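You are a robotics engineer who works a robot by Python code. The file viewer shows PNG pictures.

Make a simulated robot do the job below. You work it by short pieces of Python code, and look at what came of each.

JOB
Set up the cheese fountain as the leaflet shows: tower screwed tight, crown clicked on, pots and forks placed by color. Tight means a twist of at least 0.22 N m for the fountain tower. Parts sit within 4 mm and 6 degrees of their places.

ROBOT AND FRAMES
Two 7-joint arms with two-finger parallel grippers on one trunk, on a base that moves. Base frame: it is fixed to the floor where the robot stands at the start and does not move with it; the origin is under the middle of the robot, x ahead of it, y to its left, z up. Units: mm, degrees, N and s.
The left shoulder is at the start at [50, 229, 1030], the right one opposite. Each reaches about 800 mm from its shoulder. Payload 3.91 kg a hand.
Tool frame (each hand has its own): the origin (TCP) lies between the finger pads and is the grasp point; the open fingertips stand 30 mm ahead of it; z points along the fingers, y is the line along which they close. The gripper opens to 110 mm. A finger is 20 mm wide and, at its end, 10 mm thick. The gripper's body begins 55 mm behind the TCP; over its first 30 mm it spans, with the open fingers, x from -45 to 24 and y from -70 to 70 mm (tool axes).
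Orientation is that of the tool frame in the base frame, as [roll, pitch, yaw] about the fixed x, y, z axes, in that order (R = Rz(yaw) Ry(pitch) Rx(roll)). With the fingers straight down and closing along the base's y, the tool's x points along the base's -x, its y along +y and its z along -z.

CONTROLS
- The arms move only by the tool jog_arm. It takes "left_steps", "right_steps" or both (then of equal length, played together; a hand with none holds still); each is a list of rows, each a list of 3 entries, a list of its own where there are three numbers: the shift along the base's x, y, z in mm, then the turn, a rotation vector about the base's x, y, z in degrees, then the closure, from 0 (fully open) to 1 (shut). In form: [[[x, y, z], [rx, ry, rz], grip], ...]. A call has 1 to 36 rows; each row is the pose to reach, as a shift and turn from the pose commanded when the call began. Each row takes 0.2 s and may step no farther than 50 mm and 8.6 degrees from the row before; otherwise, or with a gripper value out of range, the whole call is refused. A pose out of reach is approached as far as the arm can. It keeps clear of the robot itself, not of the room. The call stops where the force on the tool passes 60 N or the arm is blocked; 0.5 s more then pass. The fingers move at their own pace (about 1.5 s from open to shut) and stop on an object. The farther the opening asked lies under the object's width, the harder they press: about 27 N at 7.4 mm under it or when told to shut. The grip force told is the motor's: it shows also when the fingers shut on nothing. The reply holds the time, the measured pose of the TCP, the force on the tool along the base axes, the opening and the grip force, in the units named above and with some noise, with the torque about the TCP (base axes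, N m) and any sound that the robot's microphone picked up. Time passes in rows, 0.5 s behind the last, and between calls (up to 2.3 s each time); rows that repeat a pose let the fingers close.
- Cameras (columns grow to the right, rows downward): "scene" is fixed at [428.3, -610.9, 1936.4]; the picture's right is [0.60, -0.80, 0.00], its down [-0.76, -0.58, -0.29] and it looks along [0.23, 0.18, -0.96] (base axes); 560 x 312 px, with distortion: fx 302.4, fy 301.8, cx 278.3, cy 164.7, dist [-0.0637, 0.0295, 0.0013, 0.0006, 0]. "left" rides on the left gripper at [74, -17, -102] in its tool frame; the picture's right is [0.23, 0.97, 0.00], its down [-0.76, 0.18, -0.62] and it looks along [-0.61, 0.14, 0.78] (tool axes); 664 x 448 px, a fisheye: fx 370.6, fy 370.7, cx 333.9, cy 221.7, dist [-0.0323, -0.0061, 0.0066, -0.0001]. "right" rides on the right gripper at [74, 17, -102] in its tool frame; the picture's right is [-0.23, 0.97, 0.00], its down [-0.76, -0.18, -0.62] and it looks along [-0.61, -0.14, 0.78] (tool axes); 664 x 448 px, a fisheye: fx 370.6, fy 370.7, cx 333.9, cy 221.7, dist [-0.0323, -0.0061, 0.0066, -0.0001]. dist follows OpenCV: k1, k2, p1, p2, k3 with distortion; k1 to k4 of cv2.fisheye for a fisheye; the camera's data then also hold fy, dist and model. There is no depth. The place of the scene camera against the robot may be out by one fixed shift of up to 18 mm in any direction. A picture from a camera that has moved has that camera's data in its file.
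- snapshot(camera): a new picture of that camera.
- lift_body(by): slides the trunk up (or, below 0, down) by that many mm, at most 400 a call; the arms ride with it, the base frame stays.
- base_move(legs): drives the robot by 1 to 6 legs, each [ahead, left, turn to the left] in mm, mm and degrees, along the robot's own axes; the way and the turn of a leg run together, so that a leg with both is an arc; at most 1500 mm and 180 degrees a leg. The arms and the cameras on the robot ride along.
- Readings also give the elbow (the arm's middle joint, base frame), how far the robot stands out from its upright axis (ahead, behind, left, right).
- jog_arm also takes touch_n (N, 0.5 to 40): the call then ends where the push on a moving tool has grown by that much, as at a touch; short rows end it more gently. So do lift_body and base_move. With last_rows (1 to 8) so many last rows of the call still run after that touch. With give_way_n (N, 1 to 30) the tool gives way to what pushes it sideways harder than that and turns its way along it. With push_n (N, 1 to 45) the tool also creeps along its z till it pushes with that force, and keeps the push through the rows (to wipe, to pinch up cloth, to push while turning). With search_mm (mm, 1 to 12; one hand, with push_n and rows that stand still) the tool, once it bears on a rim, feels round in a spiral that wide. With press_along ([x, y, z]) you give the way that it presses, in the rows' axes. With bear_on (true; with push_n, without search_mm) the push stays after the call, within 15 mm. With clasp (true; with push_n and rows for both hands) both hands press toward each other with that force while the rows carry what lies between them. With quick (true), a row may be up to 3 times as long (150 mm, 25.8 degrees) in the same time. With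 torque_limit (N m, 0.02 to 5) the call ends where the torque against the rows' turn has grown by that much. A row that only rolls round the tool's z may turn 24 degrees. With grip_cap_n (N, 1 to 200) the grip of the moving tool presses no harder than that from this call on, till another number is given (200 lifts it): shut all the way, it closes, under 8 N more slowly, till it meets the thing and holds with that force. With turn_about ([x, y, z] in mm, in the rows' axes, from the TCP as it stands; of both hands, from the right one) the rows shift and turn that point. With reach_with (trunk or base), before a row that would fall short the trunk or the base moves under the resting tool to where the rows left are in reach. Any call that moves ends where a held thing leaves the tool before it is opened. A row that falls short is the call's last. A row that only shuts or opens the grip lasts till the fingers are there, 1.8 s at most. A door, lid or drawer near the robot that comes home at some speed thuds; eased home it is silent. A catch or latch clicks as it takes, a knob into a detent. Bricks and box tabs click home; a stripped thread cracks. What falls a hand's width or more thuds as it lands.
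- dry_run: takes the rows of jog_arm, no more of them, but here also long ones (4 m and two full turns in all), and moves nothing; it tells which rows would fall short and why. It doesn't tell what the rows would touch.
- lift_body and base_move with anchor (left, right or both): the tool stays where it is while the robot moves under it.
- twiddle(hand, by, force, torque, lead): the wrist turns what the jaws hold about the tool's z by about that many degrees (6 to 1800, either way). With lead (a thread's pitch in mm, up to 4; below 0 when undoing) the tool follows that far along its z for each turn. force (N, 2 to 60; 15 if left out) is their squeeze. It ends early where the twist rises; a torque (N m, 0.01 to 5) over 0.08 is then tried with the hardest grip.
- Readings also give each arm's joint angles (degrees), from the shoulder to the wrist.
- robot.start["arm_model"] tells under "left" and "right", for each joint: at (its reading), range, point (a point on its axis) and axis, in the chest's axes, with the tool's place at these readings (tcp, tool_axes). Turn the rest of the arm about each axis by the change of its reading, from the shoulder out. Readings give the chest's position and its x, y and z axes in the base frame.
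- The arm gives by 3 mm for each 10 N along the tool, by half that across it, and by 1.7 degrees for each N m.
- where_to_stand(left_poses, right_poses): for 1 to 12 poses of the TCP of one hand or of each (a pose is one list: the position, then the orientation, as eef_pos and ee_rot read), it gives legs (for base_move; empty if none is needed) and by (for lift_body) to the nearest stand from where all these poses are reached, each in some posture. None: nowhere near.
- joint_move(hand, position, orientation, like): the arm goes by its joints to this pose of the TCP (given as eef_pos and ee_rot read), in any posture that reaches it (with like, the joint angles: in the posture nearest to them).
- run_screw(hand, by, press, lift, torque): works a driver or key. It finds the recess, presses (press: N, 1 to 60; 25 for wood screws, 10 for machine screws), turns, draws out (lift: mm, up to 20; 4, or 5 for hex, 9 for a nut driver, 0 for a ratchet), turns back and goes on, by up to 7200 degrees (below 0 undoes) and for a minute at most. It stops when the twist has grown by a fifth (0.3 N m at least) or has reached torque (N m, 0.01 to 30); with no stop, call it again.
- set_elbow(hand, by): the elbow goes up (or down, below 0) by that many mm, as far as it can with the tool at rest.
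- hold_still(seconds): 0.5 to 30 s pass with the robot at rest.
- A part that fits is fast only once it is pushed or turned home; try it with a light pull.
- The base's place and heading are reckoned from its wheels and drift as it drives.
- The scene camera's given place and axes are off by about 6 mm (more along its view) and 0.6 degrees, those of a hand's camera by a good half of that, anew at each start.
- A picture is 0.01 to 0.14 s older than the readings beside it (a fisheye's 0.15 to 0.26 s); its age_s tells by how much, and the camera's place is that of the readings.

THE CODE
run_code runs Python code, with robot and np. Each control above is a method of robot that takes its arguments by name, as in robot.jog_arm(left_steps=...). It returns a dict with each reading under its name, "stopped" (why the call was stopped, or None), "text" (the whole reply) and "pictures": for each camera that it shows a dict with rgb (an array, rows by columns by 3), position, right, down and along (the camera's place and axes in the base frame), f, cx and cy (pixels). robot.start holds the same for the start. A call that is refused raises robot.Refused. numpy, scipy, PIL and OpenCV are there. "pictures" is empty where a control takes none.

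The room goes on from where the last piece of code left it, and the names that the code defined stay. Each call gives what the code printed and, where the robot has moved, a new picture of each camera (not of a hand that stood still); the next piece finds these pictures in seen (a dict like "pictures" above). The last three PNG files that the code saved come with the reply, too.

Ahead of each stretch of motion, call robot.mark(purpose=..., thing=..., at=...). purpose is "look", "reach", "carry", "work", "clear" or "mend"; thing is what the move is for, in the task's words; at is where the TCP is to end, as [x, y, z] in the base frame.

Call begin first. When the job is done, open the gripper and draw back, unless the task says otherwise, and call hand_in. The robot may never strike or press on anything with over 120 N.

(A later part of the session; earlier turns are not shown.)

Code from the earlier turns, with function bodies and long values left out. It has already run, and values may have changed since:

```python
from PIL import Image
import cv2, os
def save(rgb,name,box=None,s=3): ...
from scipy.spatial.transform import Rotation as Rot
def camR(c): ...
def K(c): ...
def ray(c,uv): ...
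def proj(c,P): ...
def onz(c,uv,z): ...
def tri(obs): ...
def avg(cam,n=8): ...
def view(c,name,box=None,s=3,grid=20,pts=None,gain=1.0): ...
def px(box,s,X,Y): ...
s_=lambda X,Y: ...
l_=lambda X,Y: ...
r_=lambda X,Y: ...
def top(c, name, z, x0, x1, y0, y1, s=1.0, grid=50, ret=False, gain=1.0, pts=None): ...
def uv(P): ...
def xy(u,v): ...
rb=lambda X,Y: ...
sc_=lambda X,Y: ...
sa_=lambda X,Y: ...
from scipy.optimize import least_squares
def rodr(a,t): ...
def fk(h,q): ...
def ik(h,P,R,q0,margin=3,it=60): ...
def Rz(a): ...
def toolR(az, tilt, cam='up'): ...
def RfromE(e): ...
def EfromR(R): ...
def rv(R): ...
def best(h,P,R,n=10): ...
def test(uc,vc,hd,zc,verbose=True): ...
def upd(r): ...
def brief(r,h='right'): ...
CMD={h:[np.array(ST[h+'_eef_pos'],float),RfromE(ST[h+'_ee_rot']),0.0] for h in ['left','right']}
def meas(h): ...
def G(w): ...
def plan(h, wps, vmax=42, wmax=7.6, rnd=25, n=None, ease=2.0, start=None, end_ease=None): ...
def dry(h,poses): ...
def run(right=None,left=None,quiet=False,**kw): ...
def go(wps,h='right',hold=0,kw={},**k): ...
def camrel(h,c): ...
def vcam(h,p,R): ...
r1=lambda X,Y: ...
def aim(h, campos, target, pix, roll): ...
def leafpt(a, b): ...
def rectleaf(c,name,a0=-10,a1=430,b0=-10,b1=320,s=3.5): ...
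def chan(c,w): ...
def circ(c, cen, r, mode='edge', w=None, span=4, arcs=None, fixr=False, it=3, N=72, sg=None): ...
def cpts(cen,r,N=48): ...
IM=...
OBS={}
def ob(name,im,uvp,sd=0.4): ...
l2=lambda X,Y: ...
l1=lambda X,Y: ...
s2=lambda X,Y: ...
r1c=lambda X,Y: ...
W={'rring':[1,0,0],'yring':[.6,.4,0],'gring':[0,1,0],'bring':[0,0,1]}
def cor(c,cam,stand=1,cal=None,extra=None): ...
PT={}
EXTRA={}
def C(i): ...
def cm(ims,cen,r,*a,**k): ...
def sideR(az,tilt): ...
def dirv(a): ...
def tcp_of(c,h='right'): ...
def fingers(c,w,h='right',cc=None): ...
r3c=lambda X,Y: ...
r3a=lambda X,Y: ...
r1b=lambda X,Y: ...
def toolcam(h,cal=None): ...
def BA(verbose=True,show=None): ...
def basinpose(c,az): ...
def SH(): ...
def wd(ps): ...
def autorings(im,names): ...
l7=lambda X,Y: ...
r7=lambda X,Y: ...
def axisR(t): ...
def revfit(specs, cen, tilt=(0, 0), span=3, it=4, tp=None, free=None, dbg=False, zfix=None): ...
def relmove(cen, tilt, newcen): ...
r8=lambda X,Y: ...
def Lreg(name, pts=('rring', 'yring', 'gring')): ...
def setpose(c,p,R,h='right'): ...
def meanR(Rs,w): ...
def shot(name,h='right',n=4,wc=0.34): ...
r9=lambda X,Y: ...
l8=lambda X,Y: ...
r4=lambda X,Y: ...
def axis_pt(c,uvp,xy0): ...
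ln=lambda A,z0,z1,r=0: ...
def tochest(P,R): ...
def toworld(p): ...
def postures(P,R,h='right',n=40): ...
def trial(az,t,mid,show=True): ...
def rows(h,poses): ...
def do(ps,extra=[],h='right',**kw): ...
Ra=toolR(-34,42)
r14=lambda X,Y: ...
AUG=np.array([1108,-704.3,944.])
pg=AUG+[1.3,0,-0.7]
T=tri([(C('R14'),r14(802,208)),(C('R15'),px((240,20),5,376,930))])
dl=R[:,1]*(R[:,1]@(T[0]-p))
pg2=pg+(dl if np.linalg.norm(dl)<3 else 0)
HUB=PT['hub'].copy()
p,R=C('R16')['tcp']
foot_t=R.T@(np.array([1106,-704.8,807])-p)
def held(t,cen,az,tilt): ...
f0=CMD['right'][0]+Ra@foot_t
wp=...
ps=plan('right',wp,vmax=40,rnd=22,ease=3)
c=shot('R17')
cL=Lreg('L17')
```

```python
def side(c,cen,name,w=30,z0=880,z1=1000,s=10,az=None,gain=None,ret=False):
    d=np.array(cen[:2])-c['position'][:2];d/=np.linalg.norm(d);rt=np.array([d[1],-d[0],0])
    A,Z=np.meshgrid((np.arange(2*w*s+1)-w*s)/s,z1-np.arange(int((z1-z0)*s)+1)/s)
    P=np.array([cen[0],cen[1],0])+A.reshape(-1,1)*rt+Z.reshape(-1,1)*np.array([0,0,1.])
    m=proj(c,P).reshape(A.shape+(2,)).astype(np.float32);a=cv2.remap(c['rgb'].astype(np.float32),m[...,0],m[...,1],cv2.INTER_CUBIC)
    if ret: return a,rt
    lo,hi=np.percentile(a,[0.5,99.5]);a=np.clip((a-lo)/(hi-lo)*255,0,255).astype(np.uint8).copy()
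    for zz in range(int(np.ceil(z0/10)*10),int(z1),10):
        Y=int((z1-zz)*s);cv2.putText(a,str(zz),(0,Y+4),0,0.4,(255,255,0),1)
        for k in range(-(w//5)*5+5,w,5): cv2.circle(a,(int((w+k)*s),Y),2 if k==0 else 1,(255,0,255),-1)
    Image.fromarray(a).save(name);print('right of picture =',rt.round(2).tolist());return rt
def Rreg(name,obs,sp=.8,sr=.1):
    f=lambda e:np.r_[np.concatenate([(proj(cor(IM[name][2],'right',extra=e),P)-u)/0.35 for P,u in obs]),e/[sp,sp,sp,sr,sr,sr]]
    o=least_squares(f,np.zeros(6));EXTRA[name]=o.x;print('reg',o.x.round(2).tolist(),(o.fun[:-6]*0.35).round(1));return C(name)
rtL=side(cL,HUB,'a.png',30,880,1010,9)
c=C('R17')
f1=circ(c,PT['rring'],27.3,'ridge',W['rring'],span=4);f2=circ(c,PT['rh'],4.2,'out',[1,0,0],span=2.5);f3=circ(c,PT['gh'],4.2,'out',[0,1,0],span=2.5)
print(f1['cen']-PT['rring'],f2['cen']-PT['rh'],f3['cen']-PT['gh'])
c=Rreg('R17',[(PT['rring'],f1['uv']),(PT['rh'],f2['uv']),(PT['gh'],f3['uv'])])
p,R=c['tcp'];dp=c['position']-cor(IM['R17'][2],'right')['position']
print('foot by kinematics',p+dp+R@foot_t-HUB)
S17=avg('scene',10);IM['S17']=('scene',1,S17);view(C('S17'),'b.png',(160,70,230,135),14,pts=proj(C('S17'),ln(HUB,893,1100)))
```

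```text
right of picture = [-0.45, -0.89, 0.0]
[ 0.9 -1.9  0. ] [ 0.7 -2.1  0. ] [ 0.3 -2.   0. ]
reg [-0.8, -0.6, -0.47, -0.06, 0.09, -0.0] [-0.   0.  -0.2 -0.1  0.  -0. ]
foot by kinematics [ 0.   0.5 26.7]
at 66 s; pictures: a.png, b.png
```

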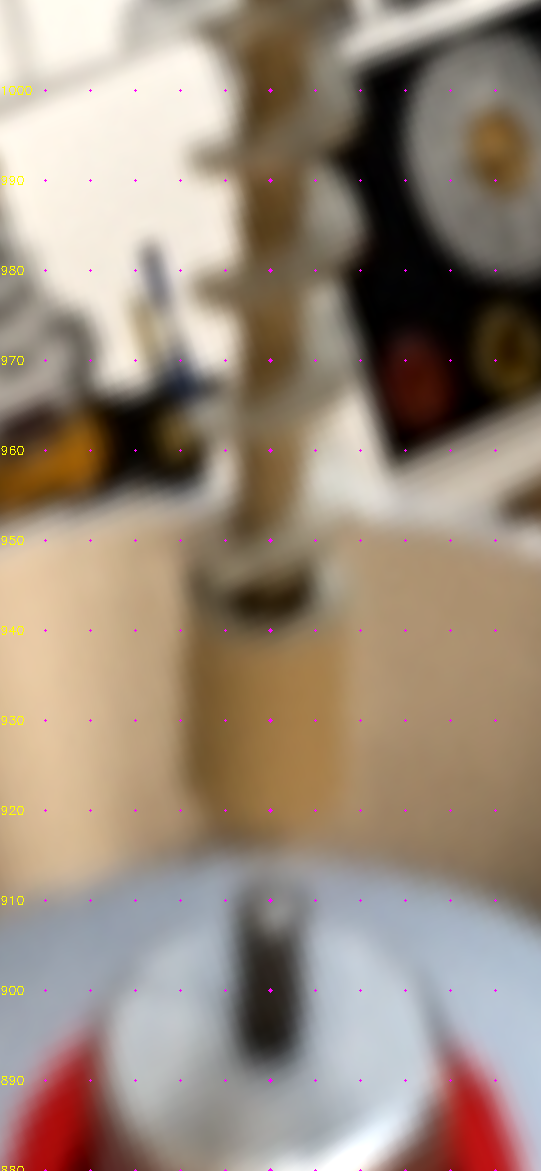

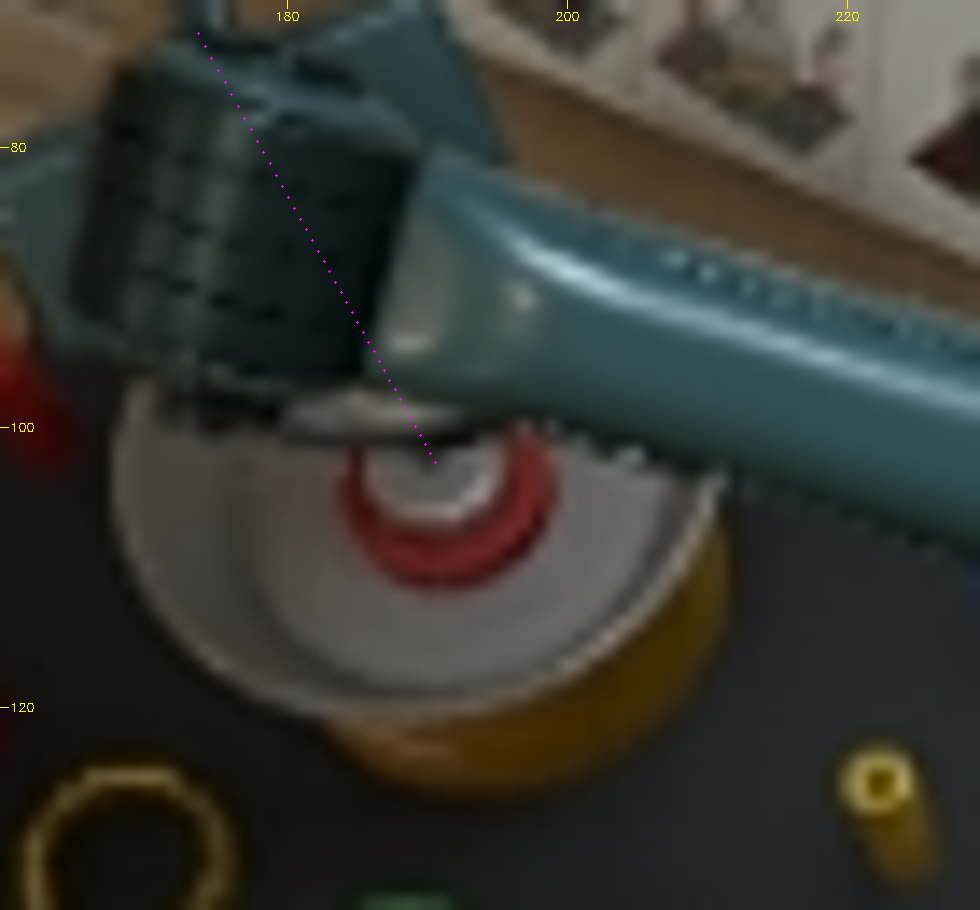

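```python
p0,R0c,_=CMD['right'];dxy=-0.6*R0c[:,1]+0.4*rtL
ps=plan('right',[(p0+dxy+[0,0,-6],R0c),(p0+dxy+[0,0,-30],R0c)],vmax=4,ease=1,rnd=1)
r=run(right=ps,touch_n=4);print(p0[2]-CMD['right'][0][2]);c=shot('R18',wc=0)
IM['L18']=('left',1,avg('left',8));cL=Lreg('L18');side(cL,HUB,'a.png',30,870,1000,9)
```

```text
t 68.2 stop stopped in row 9 (right hand): the force on the tool changed by as much as was asked; the commanded pose now lies on the row's line, as far along as the tool got pos [ 675.    11.  1027.8] rot [179.8 -42.1  64.1] F [ 1.2 -0.4  0.7] T [-0.05, -0.13, 0.01] w 18.1 g 18.0
  q [  58.   43.  -54.  109. -142.   83.   51.] elbow [ 739. -363. 1076.] chest [ 238.1 -389.7 1193.9]
  > right joints allow a turn about the tool's z of: [150.0, -260.0]
  > stopped in row 9 (right hand): the force on the tool changed by as much as was asked; the commanded pose now lies on the row's line, as far along as the tool got
  err [ 0.2 -1.3  2.7] [ 0.  -0.2 -0. ]
27.304538358158197
R18 tcp [ 675.8   10.6 1028. ] cam-cmd [ 1.5 -0.7  0.4] eef-cmd [0. 0. 0.] [-0.1 -0.1 -0.1] [0. 0. 0.]
right of picture = [-0.45, -0.89, 0.0]
at 68 s; pictures: scene, right, a.png
```

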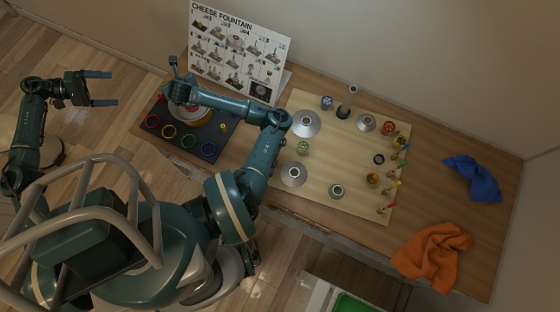

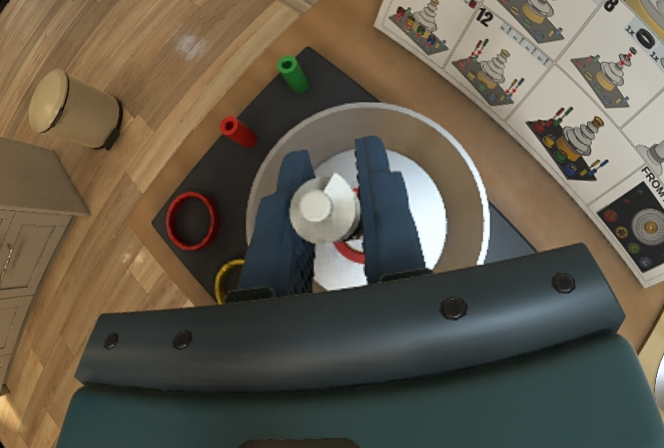

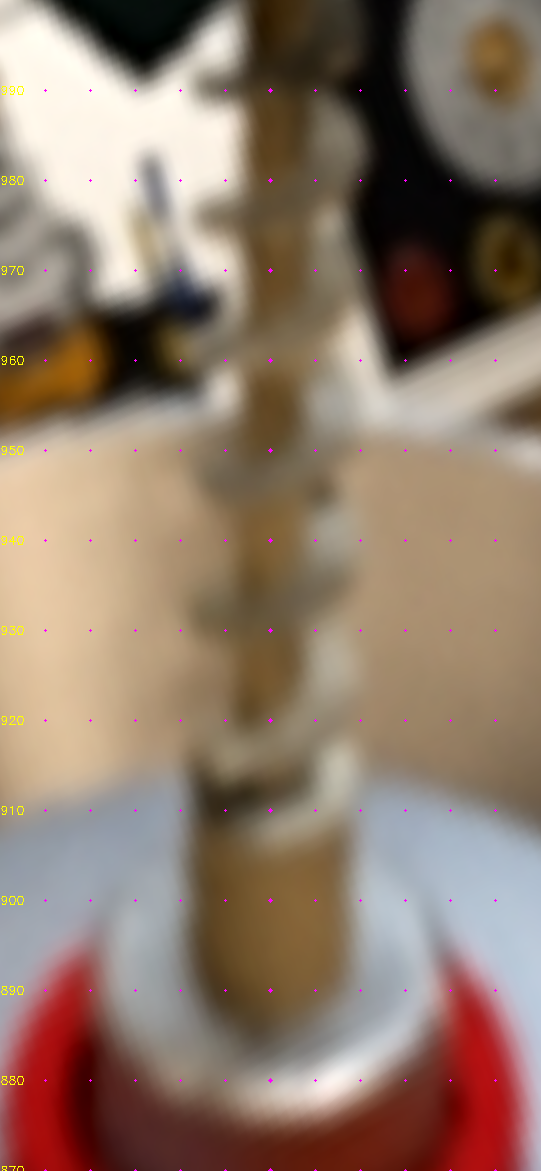

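```python
p0,R0c,_=CMD['right'];z=R0c[:,2]
robot.mark(purpose='clear',thing='auger',at=[float(a) for a in p0-70*z])
run(right=[(p0,R0c,G(30)),(p0,R0c,G(44))],quiet=True,grip_cap_n=200)
TOW=np.array([1041.1,-475.8,1000.9]);Rt=toolR(62,0)
ps=plan('right',[(p0-70*z,R0c,G(48)),([790,-220,1095],toolR(62,20),G(56)),([TOW[0]-10,TOW[1]+10,1090],Rt,G(60)),([TOW[0],TOW[1],1052],Rt,G(60))],vmax=40,rnd=22,ease=3);print(wd(ps))
robot.mark(purpose='reach',thing='fountain tower',at=[TOW[0],TOW[1],971])
r=do(ps,[([TOW[0],TOW[1],971],Rt,G(60))]);c=shot('R19')
IM['L19']=('left',1,avg('left',8));cL=Lreg('L19');side(cL,HUB,'b.png',30,870,1100,5)
view(c,'a.png',(200,0,480,260),5,pts=np.r_[proj(c,cpts(TOW,15)),proj(c,cpts([TOW[0],TOW[1],807],27))])
```

```text
[380, 367, 347, 333, 327, 327, 330, 337, 348, 363, 381, 402, 425, 449, 476, 503, 532, 559, 574, 578, 580]
22 rows: every row is in reach
t 74.0 stop None pos [1039.6 -474.7 1049.4] rot [-179.8    0.3   62.1] F [-0.9  0.5 -0.3] T [0.02, 0.0, -0.05] w 59.5 g 0.1
  q [  52.   82.  -27.   44. -113.  104.  -43.] elbow [ 756. -550. 1173.] chest [ 238.  -389.6 1193.9]
  > right joints allow a turn about the tool's z of: [210.0, -130.0]
  err [-1.5  1.1 -2.6] [-0.2  0.3  0.1]
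R19 tcp [1040.1 -475.  1050.8] cam-cmd [-1.4  1.3 -1. ] eef-cmd [-1.5  1.1 -2.6] [-0.3  0.4 -0. ] [-0.2  0.3  0.1]
right of picture = [-0.45, -0.89, 0.0]
at 74 s; pictures: scene, right, b.png, a.png
```

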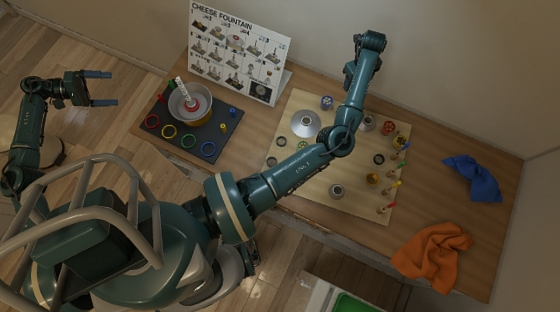

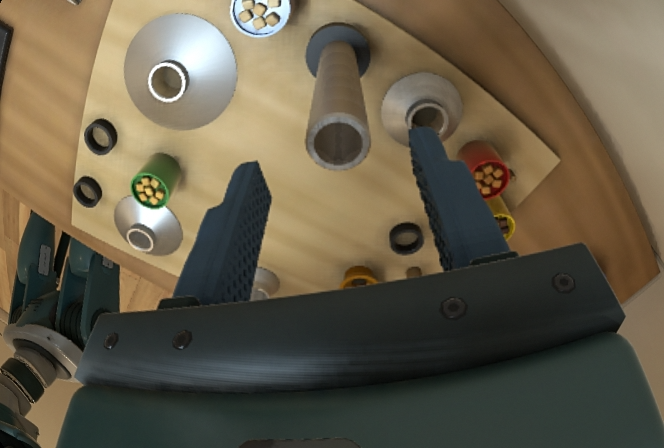

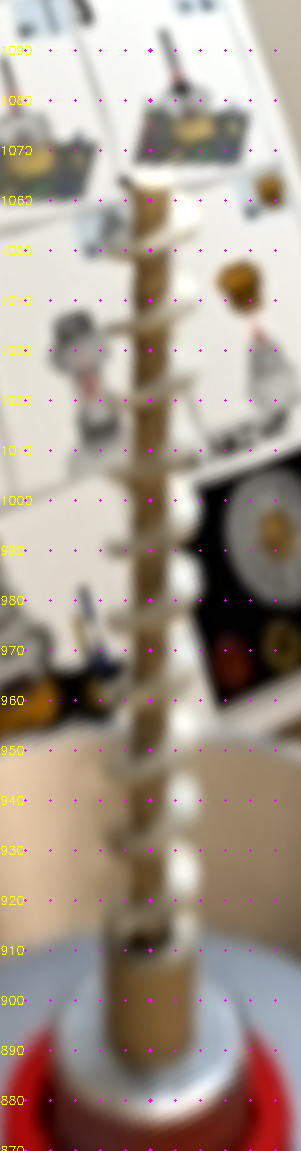

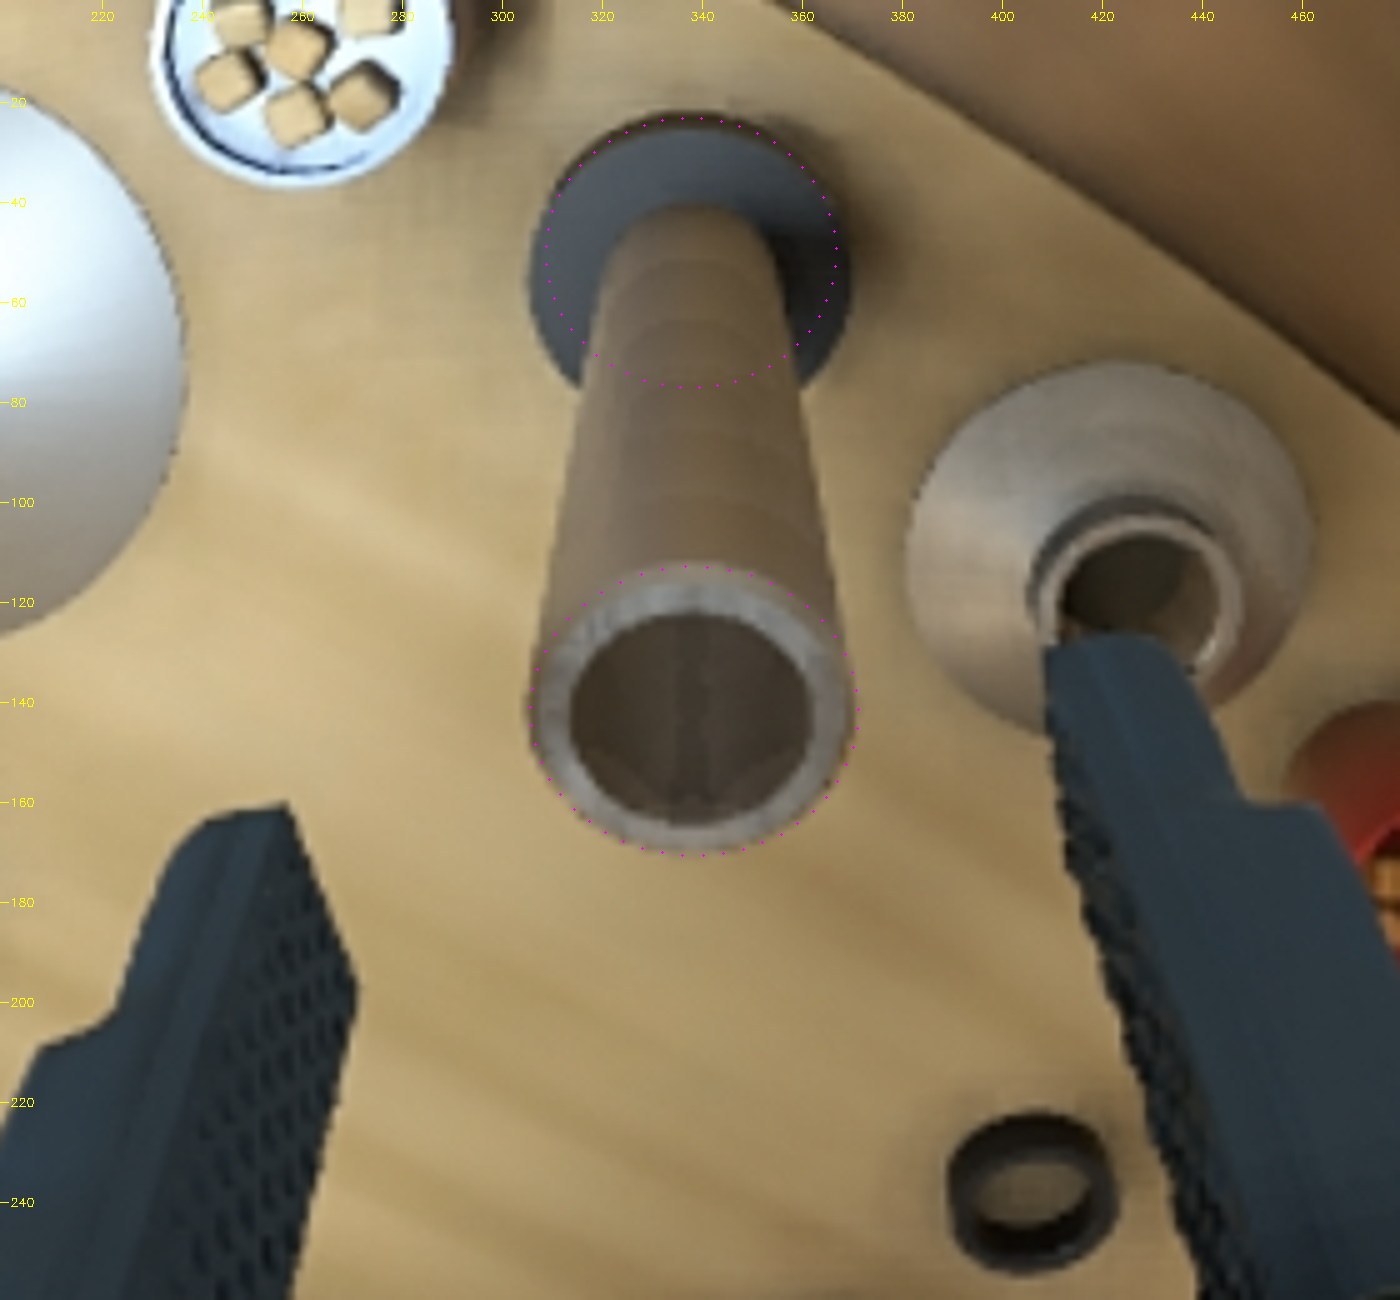

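```python
c=C('R19')
def auto(im,n,r,mode,w=None,span=2.5,sd=0.35,**k):
    f=circ(C(im),PT[n],r,mode,w,span=span,**k);print(im,n,'d',(f['cen']-PT[n])[:2],'r %.2f res %.2f n %d'%(f['r'],f['res'],f['n']));ob(n,im,f['uv'],sd);return f['pts']
P_=[auto('R19','towertop',11.3,'out',span=1.8),auto('R19','bigtop',18.3,'ridge',span=3.5),auto('R19','medtop',18.3,'ridge',span=4),auto('R19','smalltop',18.3,'ridge',span=3,arcs=[(-40,170)]),
auto('R19','gpot',23,'ridge',[0,1,0],span=3.5),auto('R19','bpot',24,'in',[0,0,1],span=3.5)]
view(c,'a.png',(60,0,300,270),6,pts=np.concatenate(P_+[proj(c,cpts(PT[n],20,24)) for n in ['sp1','sp2']]))
```

```text
R19 towertop d [-0.6 -0.3] r 11.13 res 0.08 n 72
R19 bigtop d [0.1 1.4] r 18.48 res 0.08 n 72
R19 medtop d [0.8 1.4] r 18.37 res 0.18 n 72
R19 smalltop d [1.2 0.1] r 18.00 res 0.19 n 42
R19 gpot d [-1.5  1. ] r 24.57 res 0.46 n 67
R19 bpot d [ 2.1 -0. ] r 22.55 res 0.22 n 43
at 74 s; pictures: a.png
```

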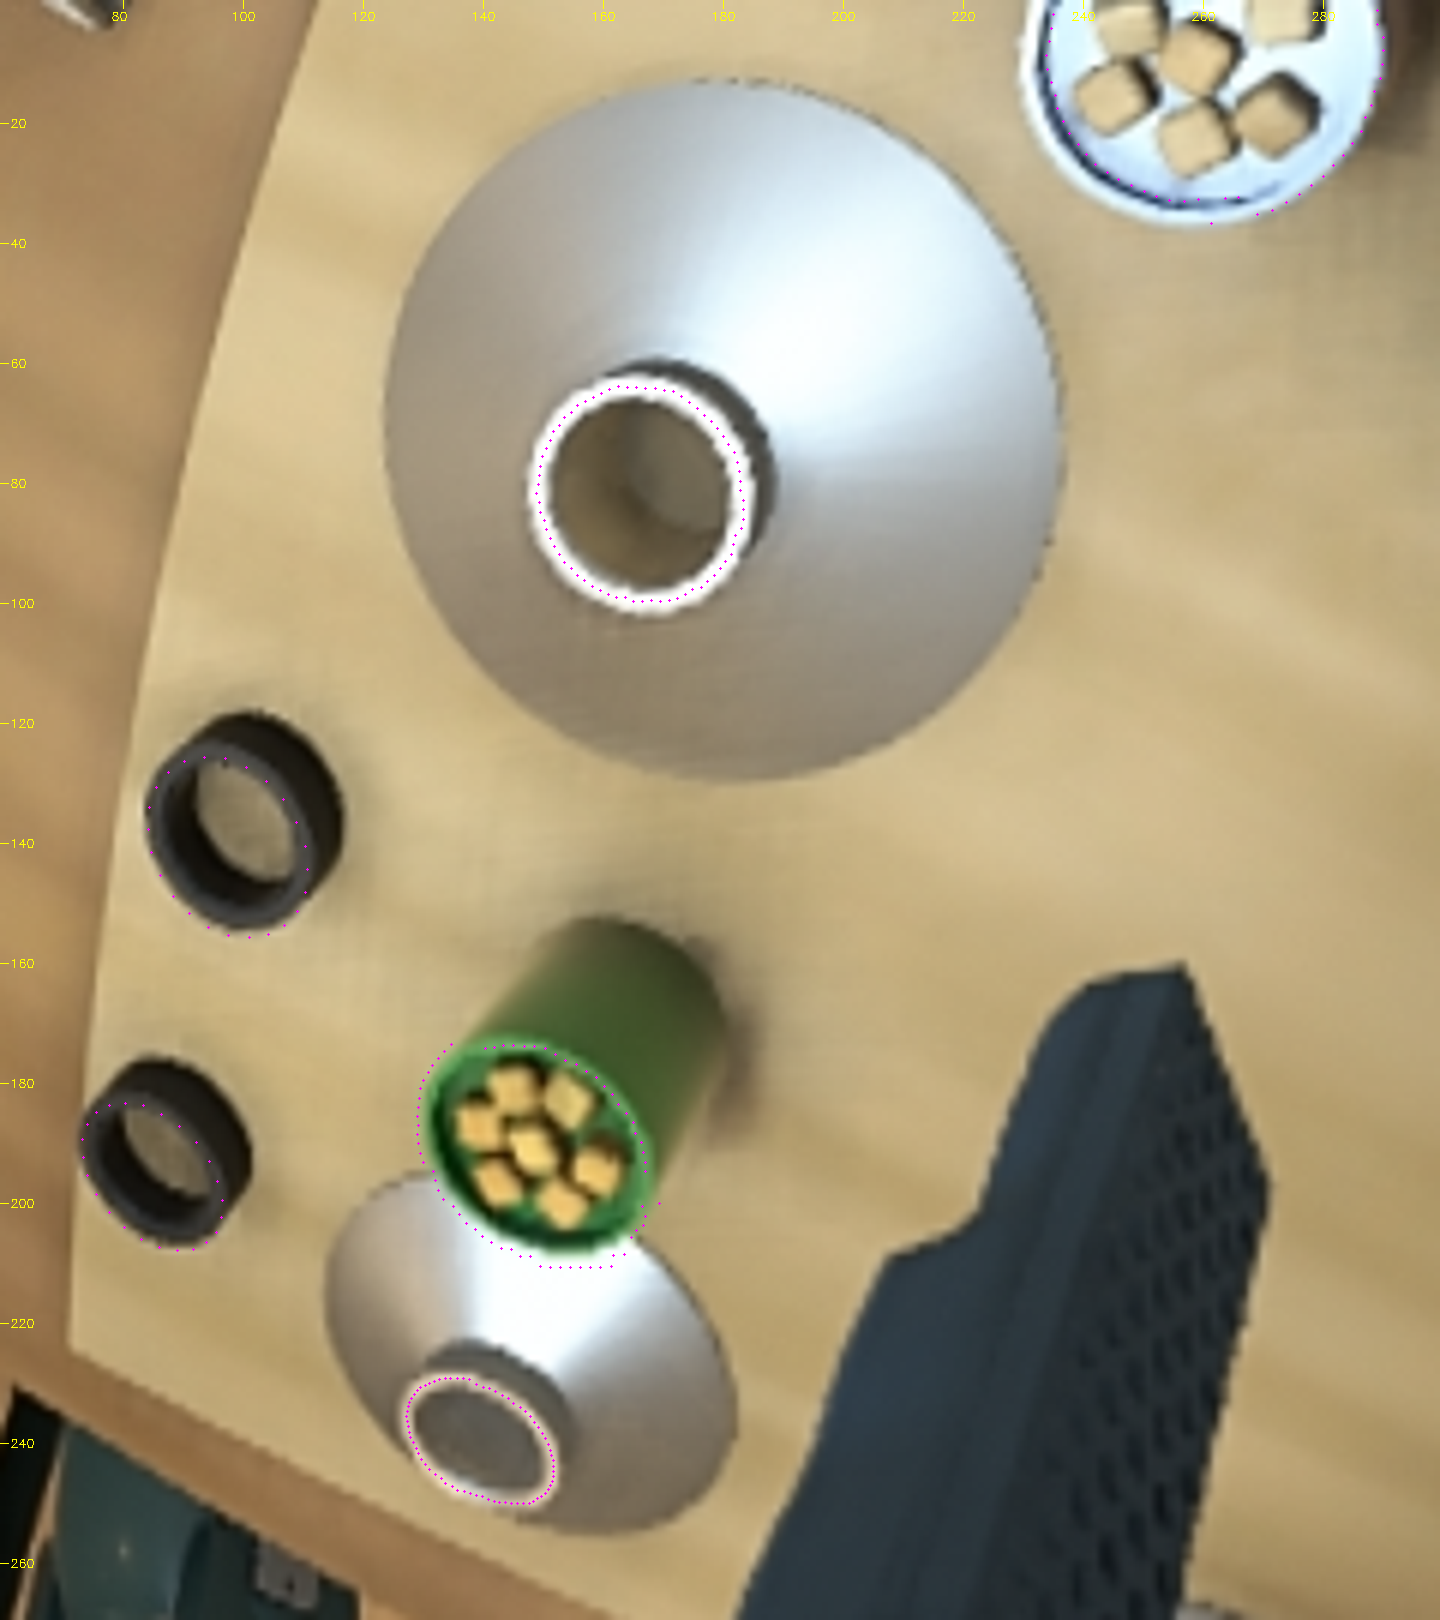

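```python
r19=lambda X,Y:px((60,0),6,X,Y)
OBS.pop(('bpot','R19'));ob('gpot','R19',r19(541,1143),0.5);ob('sp2','R19',r19(229,838),0.5);ob('sp1','R19',r19(152,1173),0.5);ob('sp3','R19',px((200,0),5,1029,1209),0.7)
BA(show=['towertop','bigtop','medtop','smalltop','sp1','sp2','sp3','gpot','bpot','hub','crown']);print(EXTRA['R19'])
c=cor(IM['R19'][2],'right');TOW=onz(c,OBS[('towertop','R19')][0],PT['towertop'][2]);print(TOW)
Rt2=Rot.from_rotvec(np.radians([0.2,-0.3,0])).as_matrix()@Rt
pg=np.array([TOW[0]+1.0,TOW[1]-0.8,TOW[2]-29])
ps=plan('right',[(pg+[0,0,55],Rt2,G(56)),(pg,Rt2,G(48))],vmax=14,rnd=5,ease=2,end_ease=3)
ps+=[(pg,Rt2,G(44)),(pg,Rt2,G(40)),(pg,Rt2,1.0),(pg,Rt2,1.0)]
r=do(ps);c=shot('R20')
view(c,'a.png',(230,20,450,320),4)
```

```text
S0 rms 0.20 []; L0 rms 0.25 []; R0 rms 0.19 []; R1 rms 0.27 []; L1 rms 0.23 []; L2 rms 0.24 []; R2 rms 0.24 []; R3 rms 0.20 []; L7 rms 0.10 []; R7 rms 0.45 [('pin', [0.2, -1.1])]; L8 rms 0.17 []; R8 rms 0.57 [('hub', [0.4, 1.1])]; R11 rms 0.34 []; R14 rms 0.71 [('bfh', [-2.2, 0.3])]; R9 rms 0.28 []; R19 rms 0.19 []; 
fing [ 1.4  0.1  0.5 -0.4 -1.3  0.1 -1.7 -1.1 -0.2  1.3  0.9  0.4  0.8 -1.8]
scene [-4.36, 5.82, -5.83, -0.21, -0.07, 0.25] +- [4.41, 6.05, 1.58, 0.29, 0.2, 0.07]
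left [0.21, 2.36, -7.67, -0.02, -0.19, -0.2] +- [0.9, 0.96, 0.82, 0.11, 0.1, 0.09]
right [0.41, -1.29, -0.57, 0.63, 0.26, 0.21] +- [0.24, 0.53, 0.6, 0.07, 0.06, 0.05]
stand0 [6.32, -5.6, 0.19] +- [0.88, 1.37, 0.11]
fing [2.81, 31.11, 9.54] +- [0.21, 0.82, 0.15]
bigtop [ 910.8 -380.1  836.2] [0.6 0.5 0.9]
bpot [1027.3 -399.5  853.3] [1.1 0.8 0.9]
crown [ 868.2 -722.2  834.2] [3.2 2.1 5.1]
gpot [ 806.2 -438.3  853.3] [0.7 0.6 0.9]
hub [675.5  10.5 892.6] [0.5 0.4 0.8]
medtop [ 707.2 -469.9  836.2] [0.6 0.5 0.9]
smalltop [1065.5 -576.5  836.2] [0.6 0.5 0.9]
sp1 [ 693.  -372.1  822.1] [0.9 0.7 1. ]
sp2 [ 785.5 -349.9  822. ] [0.8 0.7 1. ]
sp3 [ 956.7 -700.5  822.1] [0.7 0.6 1. ]
towertop [1040.5 -475.9 1001.6] [0.5 0.5 1. ]
[-0.1  0.2  0.3  0.  -0.   0. ]
[1040.8 -475.7 1001.6]
13 rows: every row is in reach
t 77.3 stop None pos [1041.1 -476.6  973.1] rot [179.7  -0.3  62.1] F [-0.1 -0.3 -0.8] T [0.03, 0.07, 0.0] w 28.8 g 27.3
  q [ 34.  83. -29.  46. -97.  89. -41.] elbow [ 752. -568. 1165.] chest [ 238.  -389.6 1193.9]
  > right joints allow a turn about the tool's z of: [210.0, -130.0]
  err [-0.7 -0.1  0.5] [-0.1 -0.1  0.1]
R20 tcp [1041.2 -476.3  972.6] cam-cmd [-1.1  0.8 -0.4] eef-cmd [-0.7 -0.1  0.5] [-0.   0.1  0.1] [-0.1 -0.1  0.1]
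at 77 s; pictures: scene, right, a.png
```

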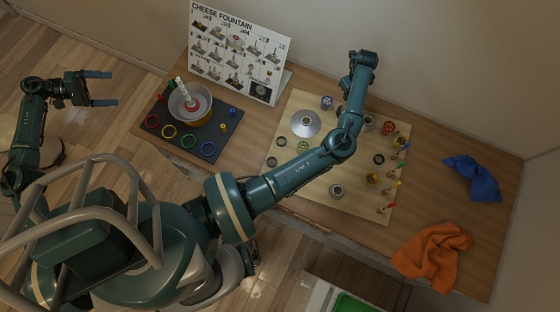

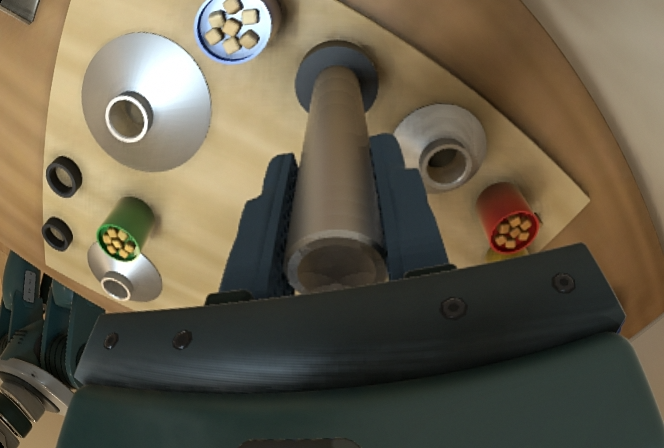

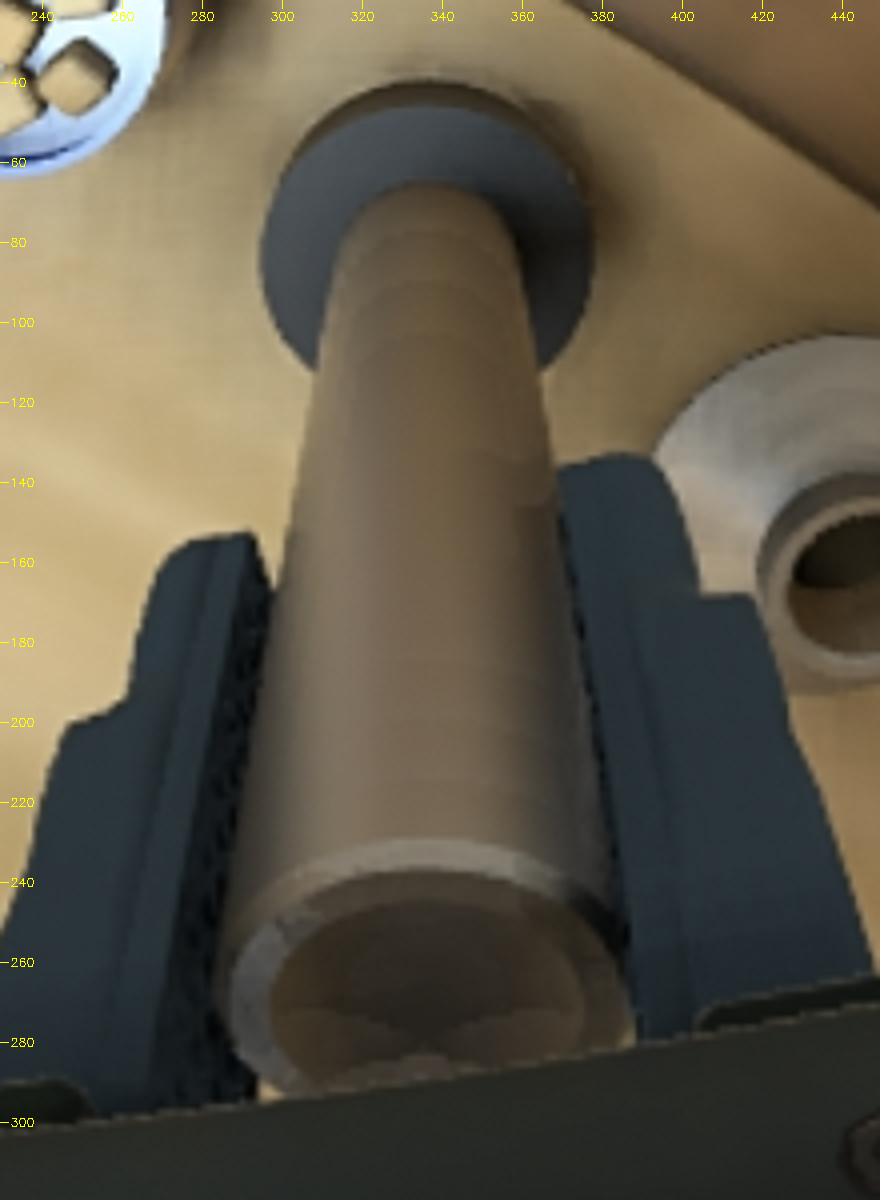

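```python
HUB=PT['hub'].copy()
p,R=C('R20')['tcp'];nut_t=R.T@(np.array([TOW[0],TOW[1],807])-p);print(nut_t)
c=C('R20');x,e=revfit([(c,22,27.5,'edge',None,[(-60,185)]),(c,0,27.5,'out',None,[(25,100)]),(c,22,15,'edge',None,[(10,115)])],[TOW[0],TOW[1],807],span=2.5,tp=0.01,zfix=0.01,free={'h':[(0,'h'),(2,'h')],'r':[(0,'r'),(1,'r')]})
Rt0=toolR(62,0)
wp=[(pg+[0,0,70],Rt0),([930,-400,1150],Rt0),([780,-170,1250],Rt0),([HUB[0],HUB[1],1256],Rt0),([HUB[0],HUB[1],1243],Rt0)]
ps=plan('right',wp,vmax=40,rnd=18,ease=3);print(wd(ps));d=dry('right',ps)
postures([HUB[0],HUB[1],1256],Rt0,n=15)
```

```text
[ -0.5  -1.1 165.6]
fit [1041.  -477.4  807. ] tilt [ 0. -0.] {'h': np.float64(1.18), 'r': np.float64(1.13)} res [(59, 0.21), (19, 0.1), (27, 0.58)]
[578, 578, 577, 561, 539, 519, 501, 487, 478, 472, 469, 470, 474, 482, 491, 501, 514, 529, 546, 560, 564, 564]
22 rows: right hand would fall short: row 19, 20, 21, 22 (row 19: joint 2, 6 at its end (1 is at the shoulder); short by 18.0 mm and 0.0 degrees; another posture of the arm reaches the last pose; with reach_with the robot looks for a place from which the rows are in reach)
[ 115.   21.  -87.   50.  101. -114. -149.] [ 672. -263. 1321.]
[ 115.   21.  -87.   50.  101. -114. -149.] [ 672. -263. 1321.]
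[ 131.   16. -129.   50.  135.  -99. -157.] [ 637. -281. 1384.]
[ 134.  -21.  136.   50. -136.  -99.  164.] [ 481. -211. 1386.]
[ 134.  -21.  136.   50. -136.  -99.  164.] [ 482. -212. 1387.]
[120.  21. -98.  50. -70. 110.  30.] [ 667. -270. 1338.]
[ 128.   18. -120.   50.  -53.  102.   26.] [ 649. -280. 1372.]
[135. -20. 141.  50.  40.  97. -14.] [ 486. -217. 1393.]
at 77 s; pictures: scene
```

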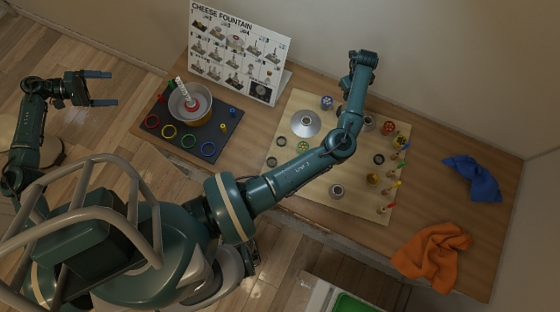

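```python
def tpath(dz,Rend,mid):
    o=np.array([0,0,dz]);wp=[(pg+[0,0,70-min(dz,60)],Rt0)]+[(np.array(m[0])-o,m[1]) for m in mid]+[(np.array([HUB[0],HUB[1],1252])-o,Rend),(np.array([HUB[0],HUB[1],1243])-o,Rend)]
    return plan('right',wp,vmax=40,rnd=14,ease=3)
for dz in [0,40,80]:
  for mid in [[([930,-400,1150],Rt0),([780,-170,1250],Rt0)],[([900,-380,1230],Rt0),([760,-200,1252],Rt0)],[([950,-330,1120],Rt0),([780,-60,1240],Rt0)]]:
    ps=tpath(dz,Rt0,mid);print(dz,end=' ');dry('right',ps+[(np.array([HUB[0],HUB[1],1040-dz]),Rt0,1)])
```

```text
0 23 rows: right hand would fall short: row 19, 20, 21, 22, 23 (row 19: joint 2 at its end (1 is at the shoulder); short by 14.0 mm and 0.0 degrees; another posture of the arm reaches the last pose; with reach_with the robot looks for a place from which the rows are in reach)
0 24 rows: right hand would fall short: row 20, 21, 22, 23, 24 (row 20: joint 1, 2, 6 at its end (1 is at the shoulder); short by 8.0 mm and 0.0 degrees; another posture of the arm reaches the last pose; with reach_with the robot looks for a place from which the rows are in reach)
0 23 rows: every row is in reach
40 22 rows: every row is in reach
40 23 rows: right hand would fall short: row 20, 21, 22, 23 (row 20: joint 2 at its end (1 is at the shoulder); short by 25.0 mm and 0.0 degrees; another posture of the arm reaches the last pose; with reach_with the robot looks for a place from which the rows are in reach)
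40 22 rows: every row is in reach
80 22 rows: every row is in reach
80 22 rows: right hand would fall short: row 19, 20, 21, 22 (row 19: joint 1, 2 at its end (1 is at the shoulder); short by 12.0 mm and 0.0 degrees; another posture of the arm reaches the last pose; with reach_with the robot looks for a place from which the rows are in reach)
80 21 rows: every row is in reach
at 77 s; pictures: scene
```

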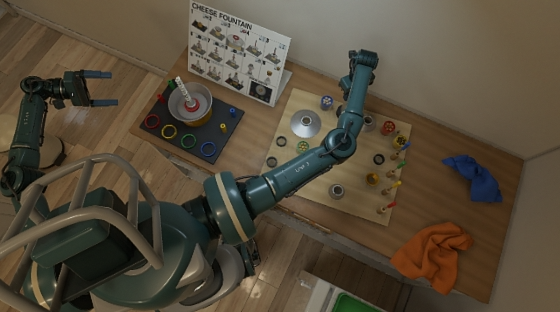

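```python
ps=tpath(0,Rt0,[([945,-335,1120],Rt0),([780,-65,1244],Rt0)])
robot.mark(purpose='carry',thing='fountain tower',at=[HUB[0],HUB[1],1050])
r=do(ps,[(np.array([HUB[0],HUB[1],1040]),Rt0,1)]);c=shot('R21')
IM['L21']=('left',1,avg('left',8));cL=Lreg('L21');side(cL,HUB,'b.png',40,1010,1200,6)
view(c,'a.png',(230,0,450,220),5,pts=np.r_[proj(c,cpts(HUB,19.5)),proj(c,cpts([HUB[0],HUB[1],1060],9.5))])
```

```text
23 rows: every row is in reach
t 82.1 stop None pos [ 674.4   12.2 1242.5] rot [179.9   0.2  62.1] F [-0.3  0.5 -1.8] T [-0.01, 0.01, 0.0] w 28.8 g 26.8
  q [ 120.   22. -102.   52.  -67.  107.   31.] elbow [ 670. -268. 1339.] chest [ 236.7 -389.8 1193.7]
  > right joints allow a turn about the tool's z of: [150.0, -200.0]
  err [-1.1  1.7 -0.5] [-0.2  0.   0.1]
R21 tcp [ 674.8   12.1 1242.4] cam-cmd [-1.1  3.3 -1.5] eef-cmd [-1.1  1.7 -0.5] [-0.3  0.2  0. ] [-0.2  0.   0.1]
right of picture = [-0.45, -0.89, 0.0]
at 82 s; pictures: scene, right, b.png, a.png
```

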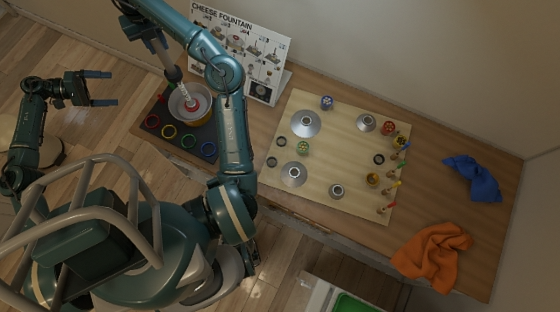

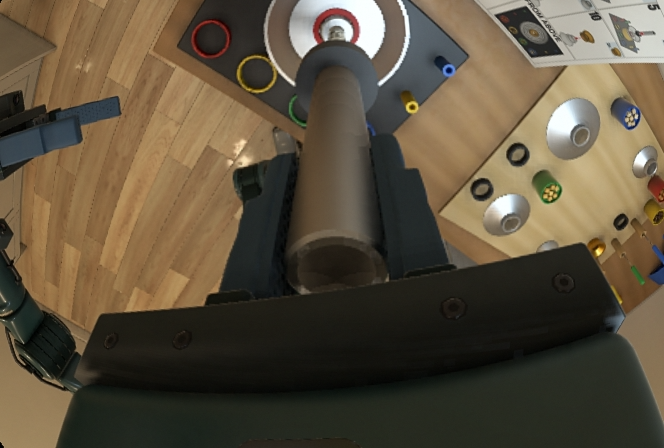

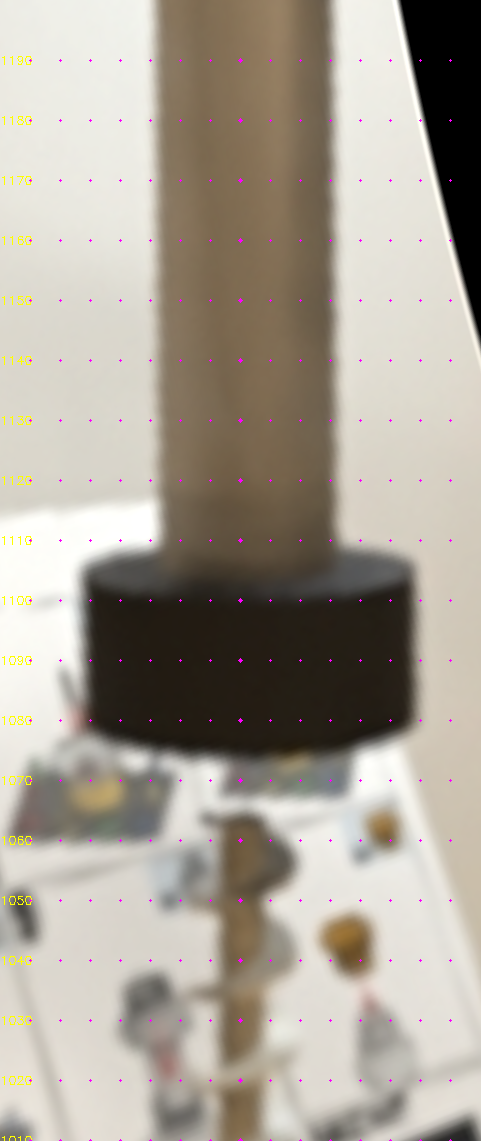

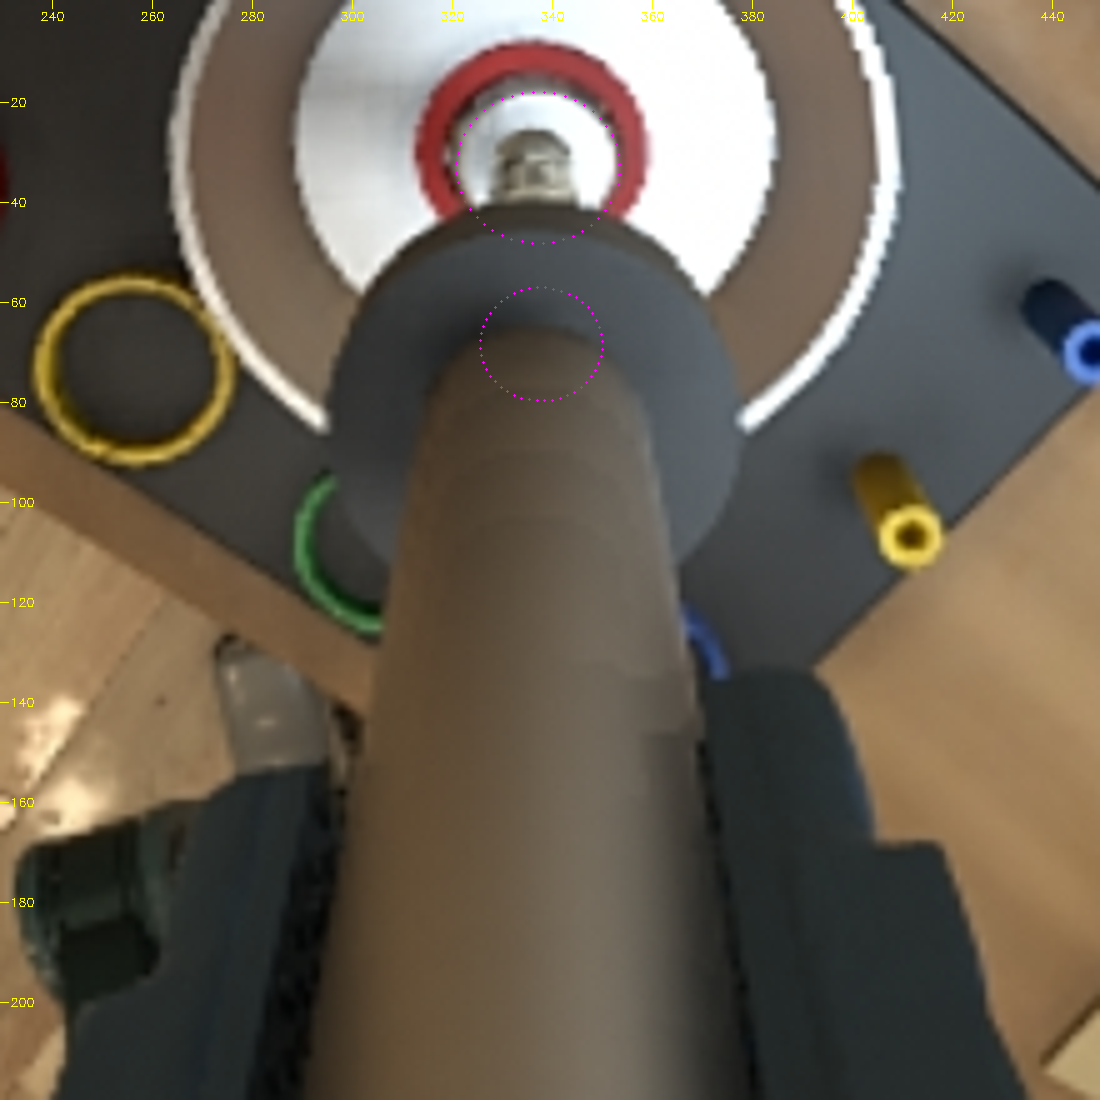

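```python
p0,R0c,_=CMD['right']
dxy=-1.2*rtL+0.4*R0c[:,1]
ps=plan('right',[(p0+dxy+[0,0,-10],R0c),(p0+dxy+[0,0,-176],R0c)],vmax=6,ease=1,rnd=1)
r=do(ps,touch_n=4.5);c=shot('R22')
IM['L22']=('left',1,avg('left',8));cL=Lreg('L22');side(cL,HUB,'b.png',40,860,1060,6)
view(c,'a.png',(230,0,450,220),5,pts=np.r_[proj(c,cpts(HUB,19.5)),proj(c,cpts([HUB[0],HUB[1],877],30))])
```

```text
31 rows: every row is in reach
t 89.7 stop None pos [ 677.3   11.8 1067.3] rot [179.9   0.2  62.1] F [ 0.6  0.1 -1.1] T [0.0, 0.03, 0.02] w 28.8 g 27.4
  q [ 107.   30. -107.   72.  -74.   87.   38.] elbow [ 713. -284. 1267.] chest [ 236.7 -389.8 1193.5]
  > right joints allow a turn about the tool's z of: [140.0, -210.0]
  err [0.9 0.5 0.3] [-0.2  0.   0.1]
R22 tcp [ 677.1   11.8 1066.8] cam-cmd [ 1.3  1.  -0.9] eef-cmd [0.9 0.5 0.3] [-0.3  0.1  0. ] [-0.2  0.   0.1]
right of picture = [-0.45, -0.89, 0.0]
at 90 s; pictures: scene, right, b.png, a.png
```

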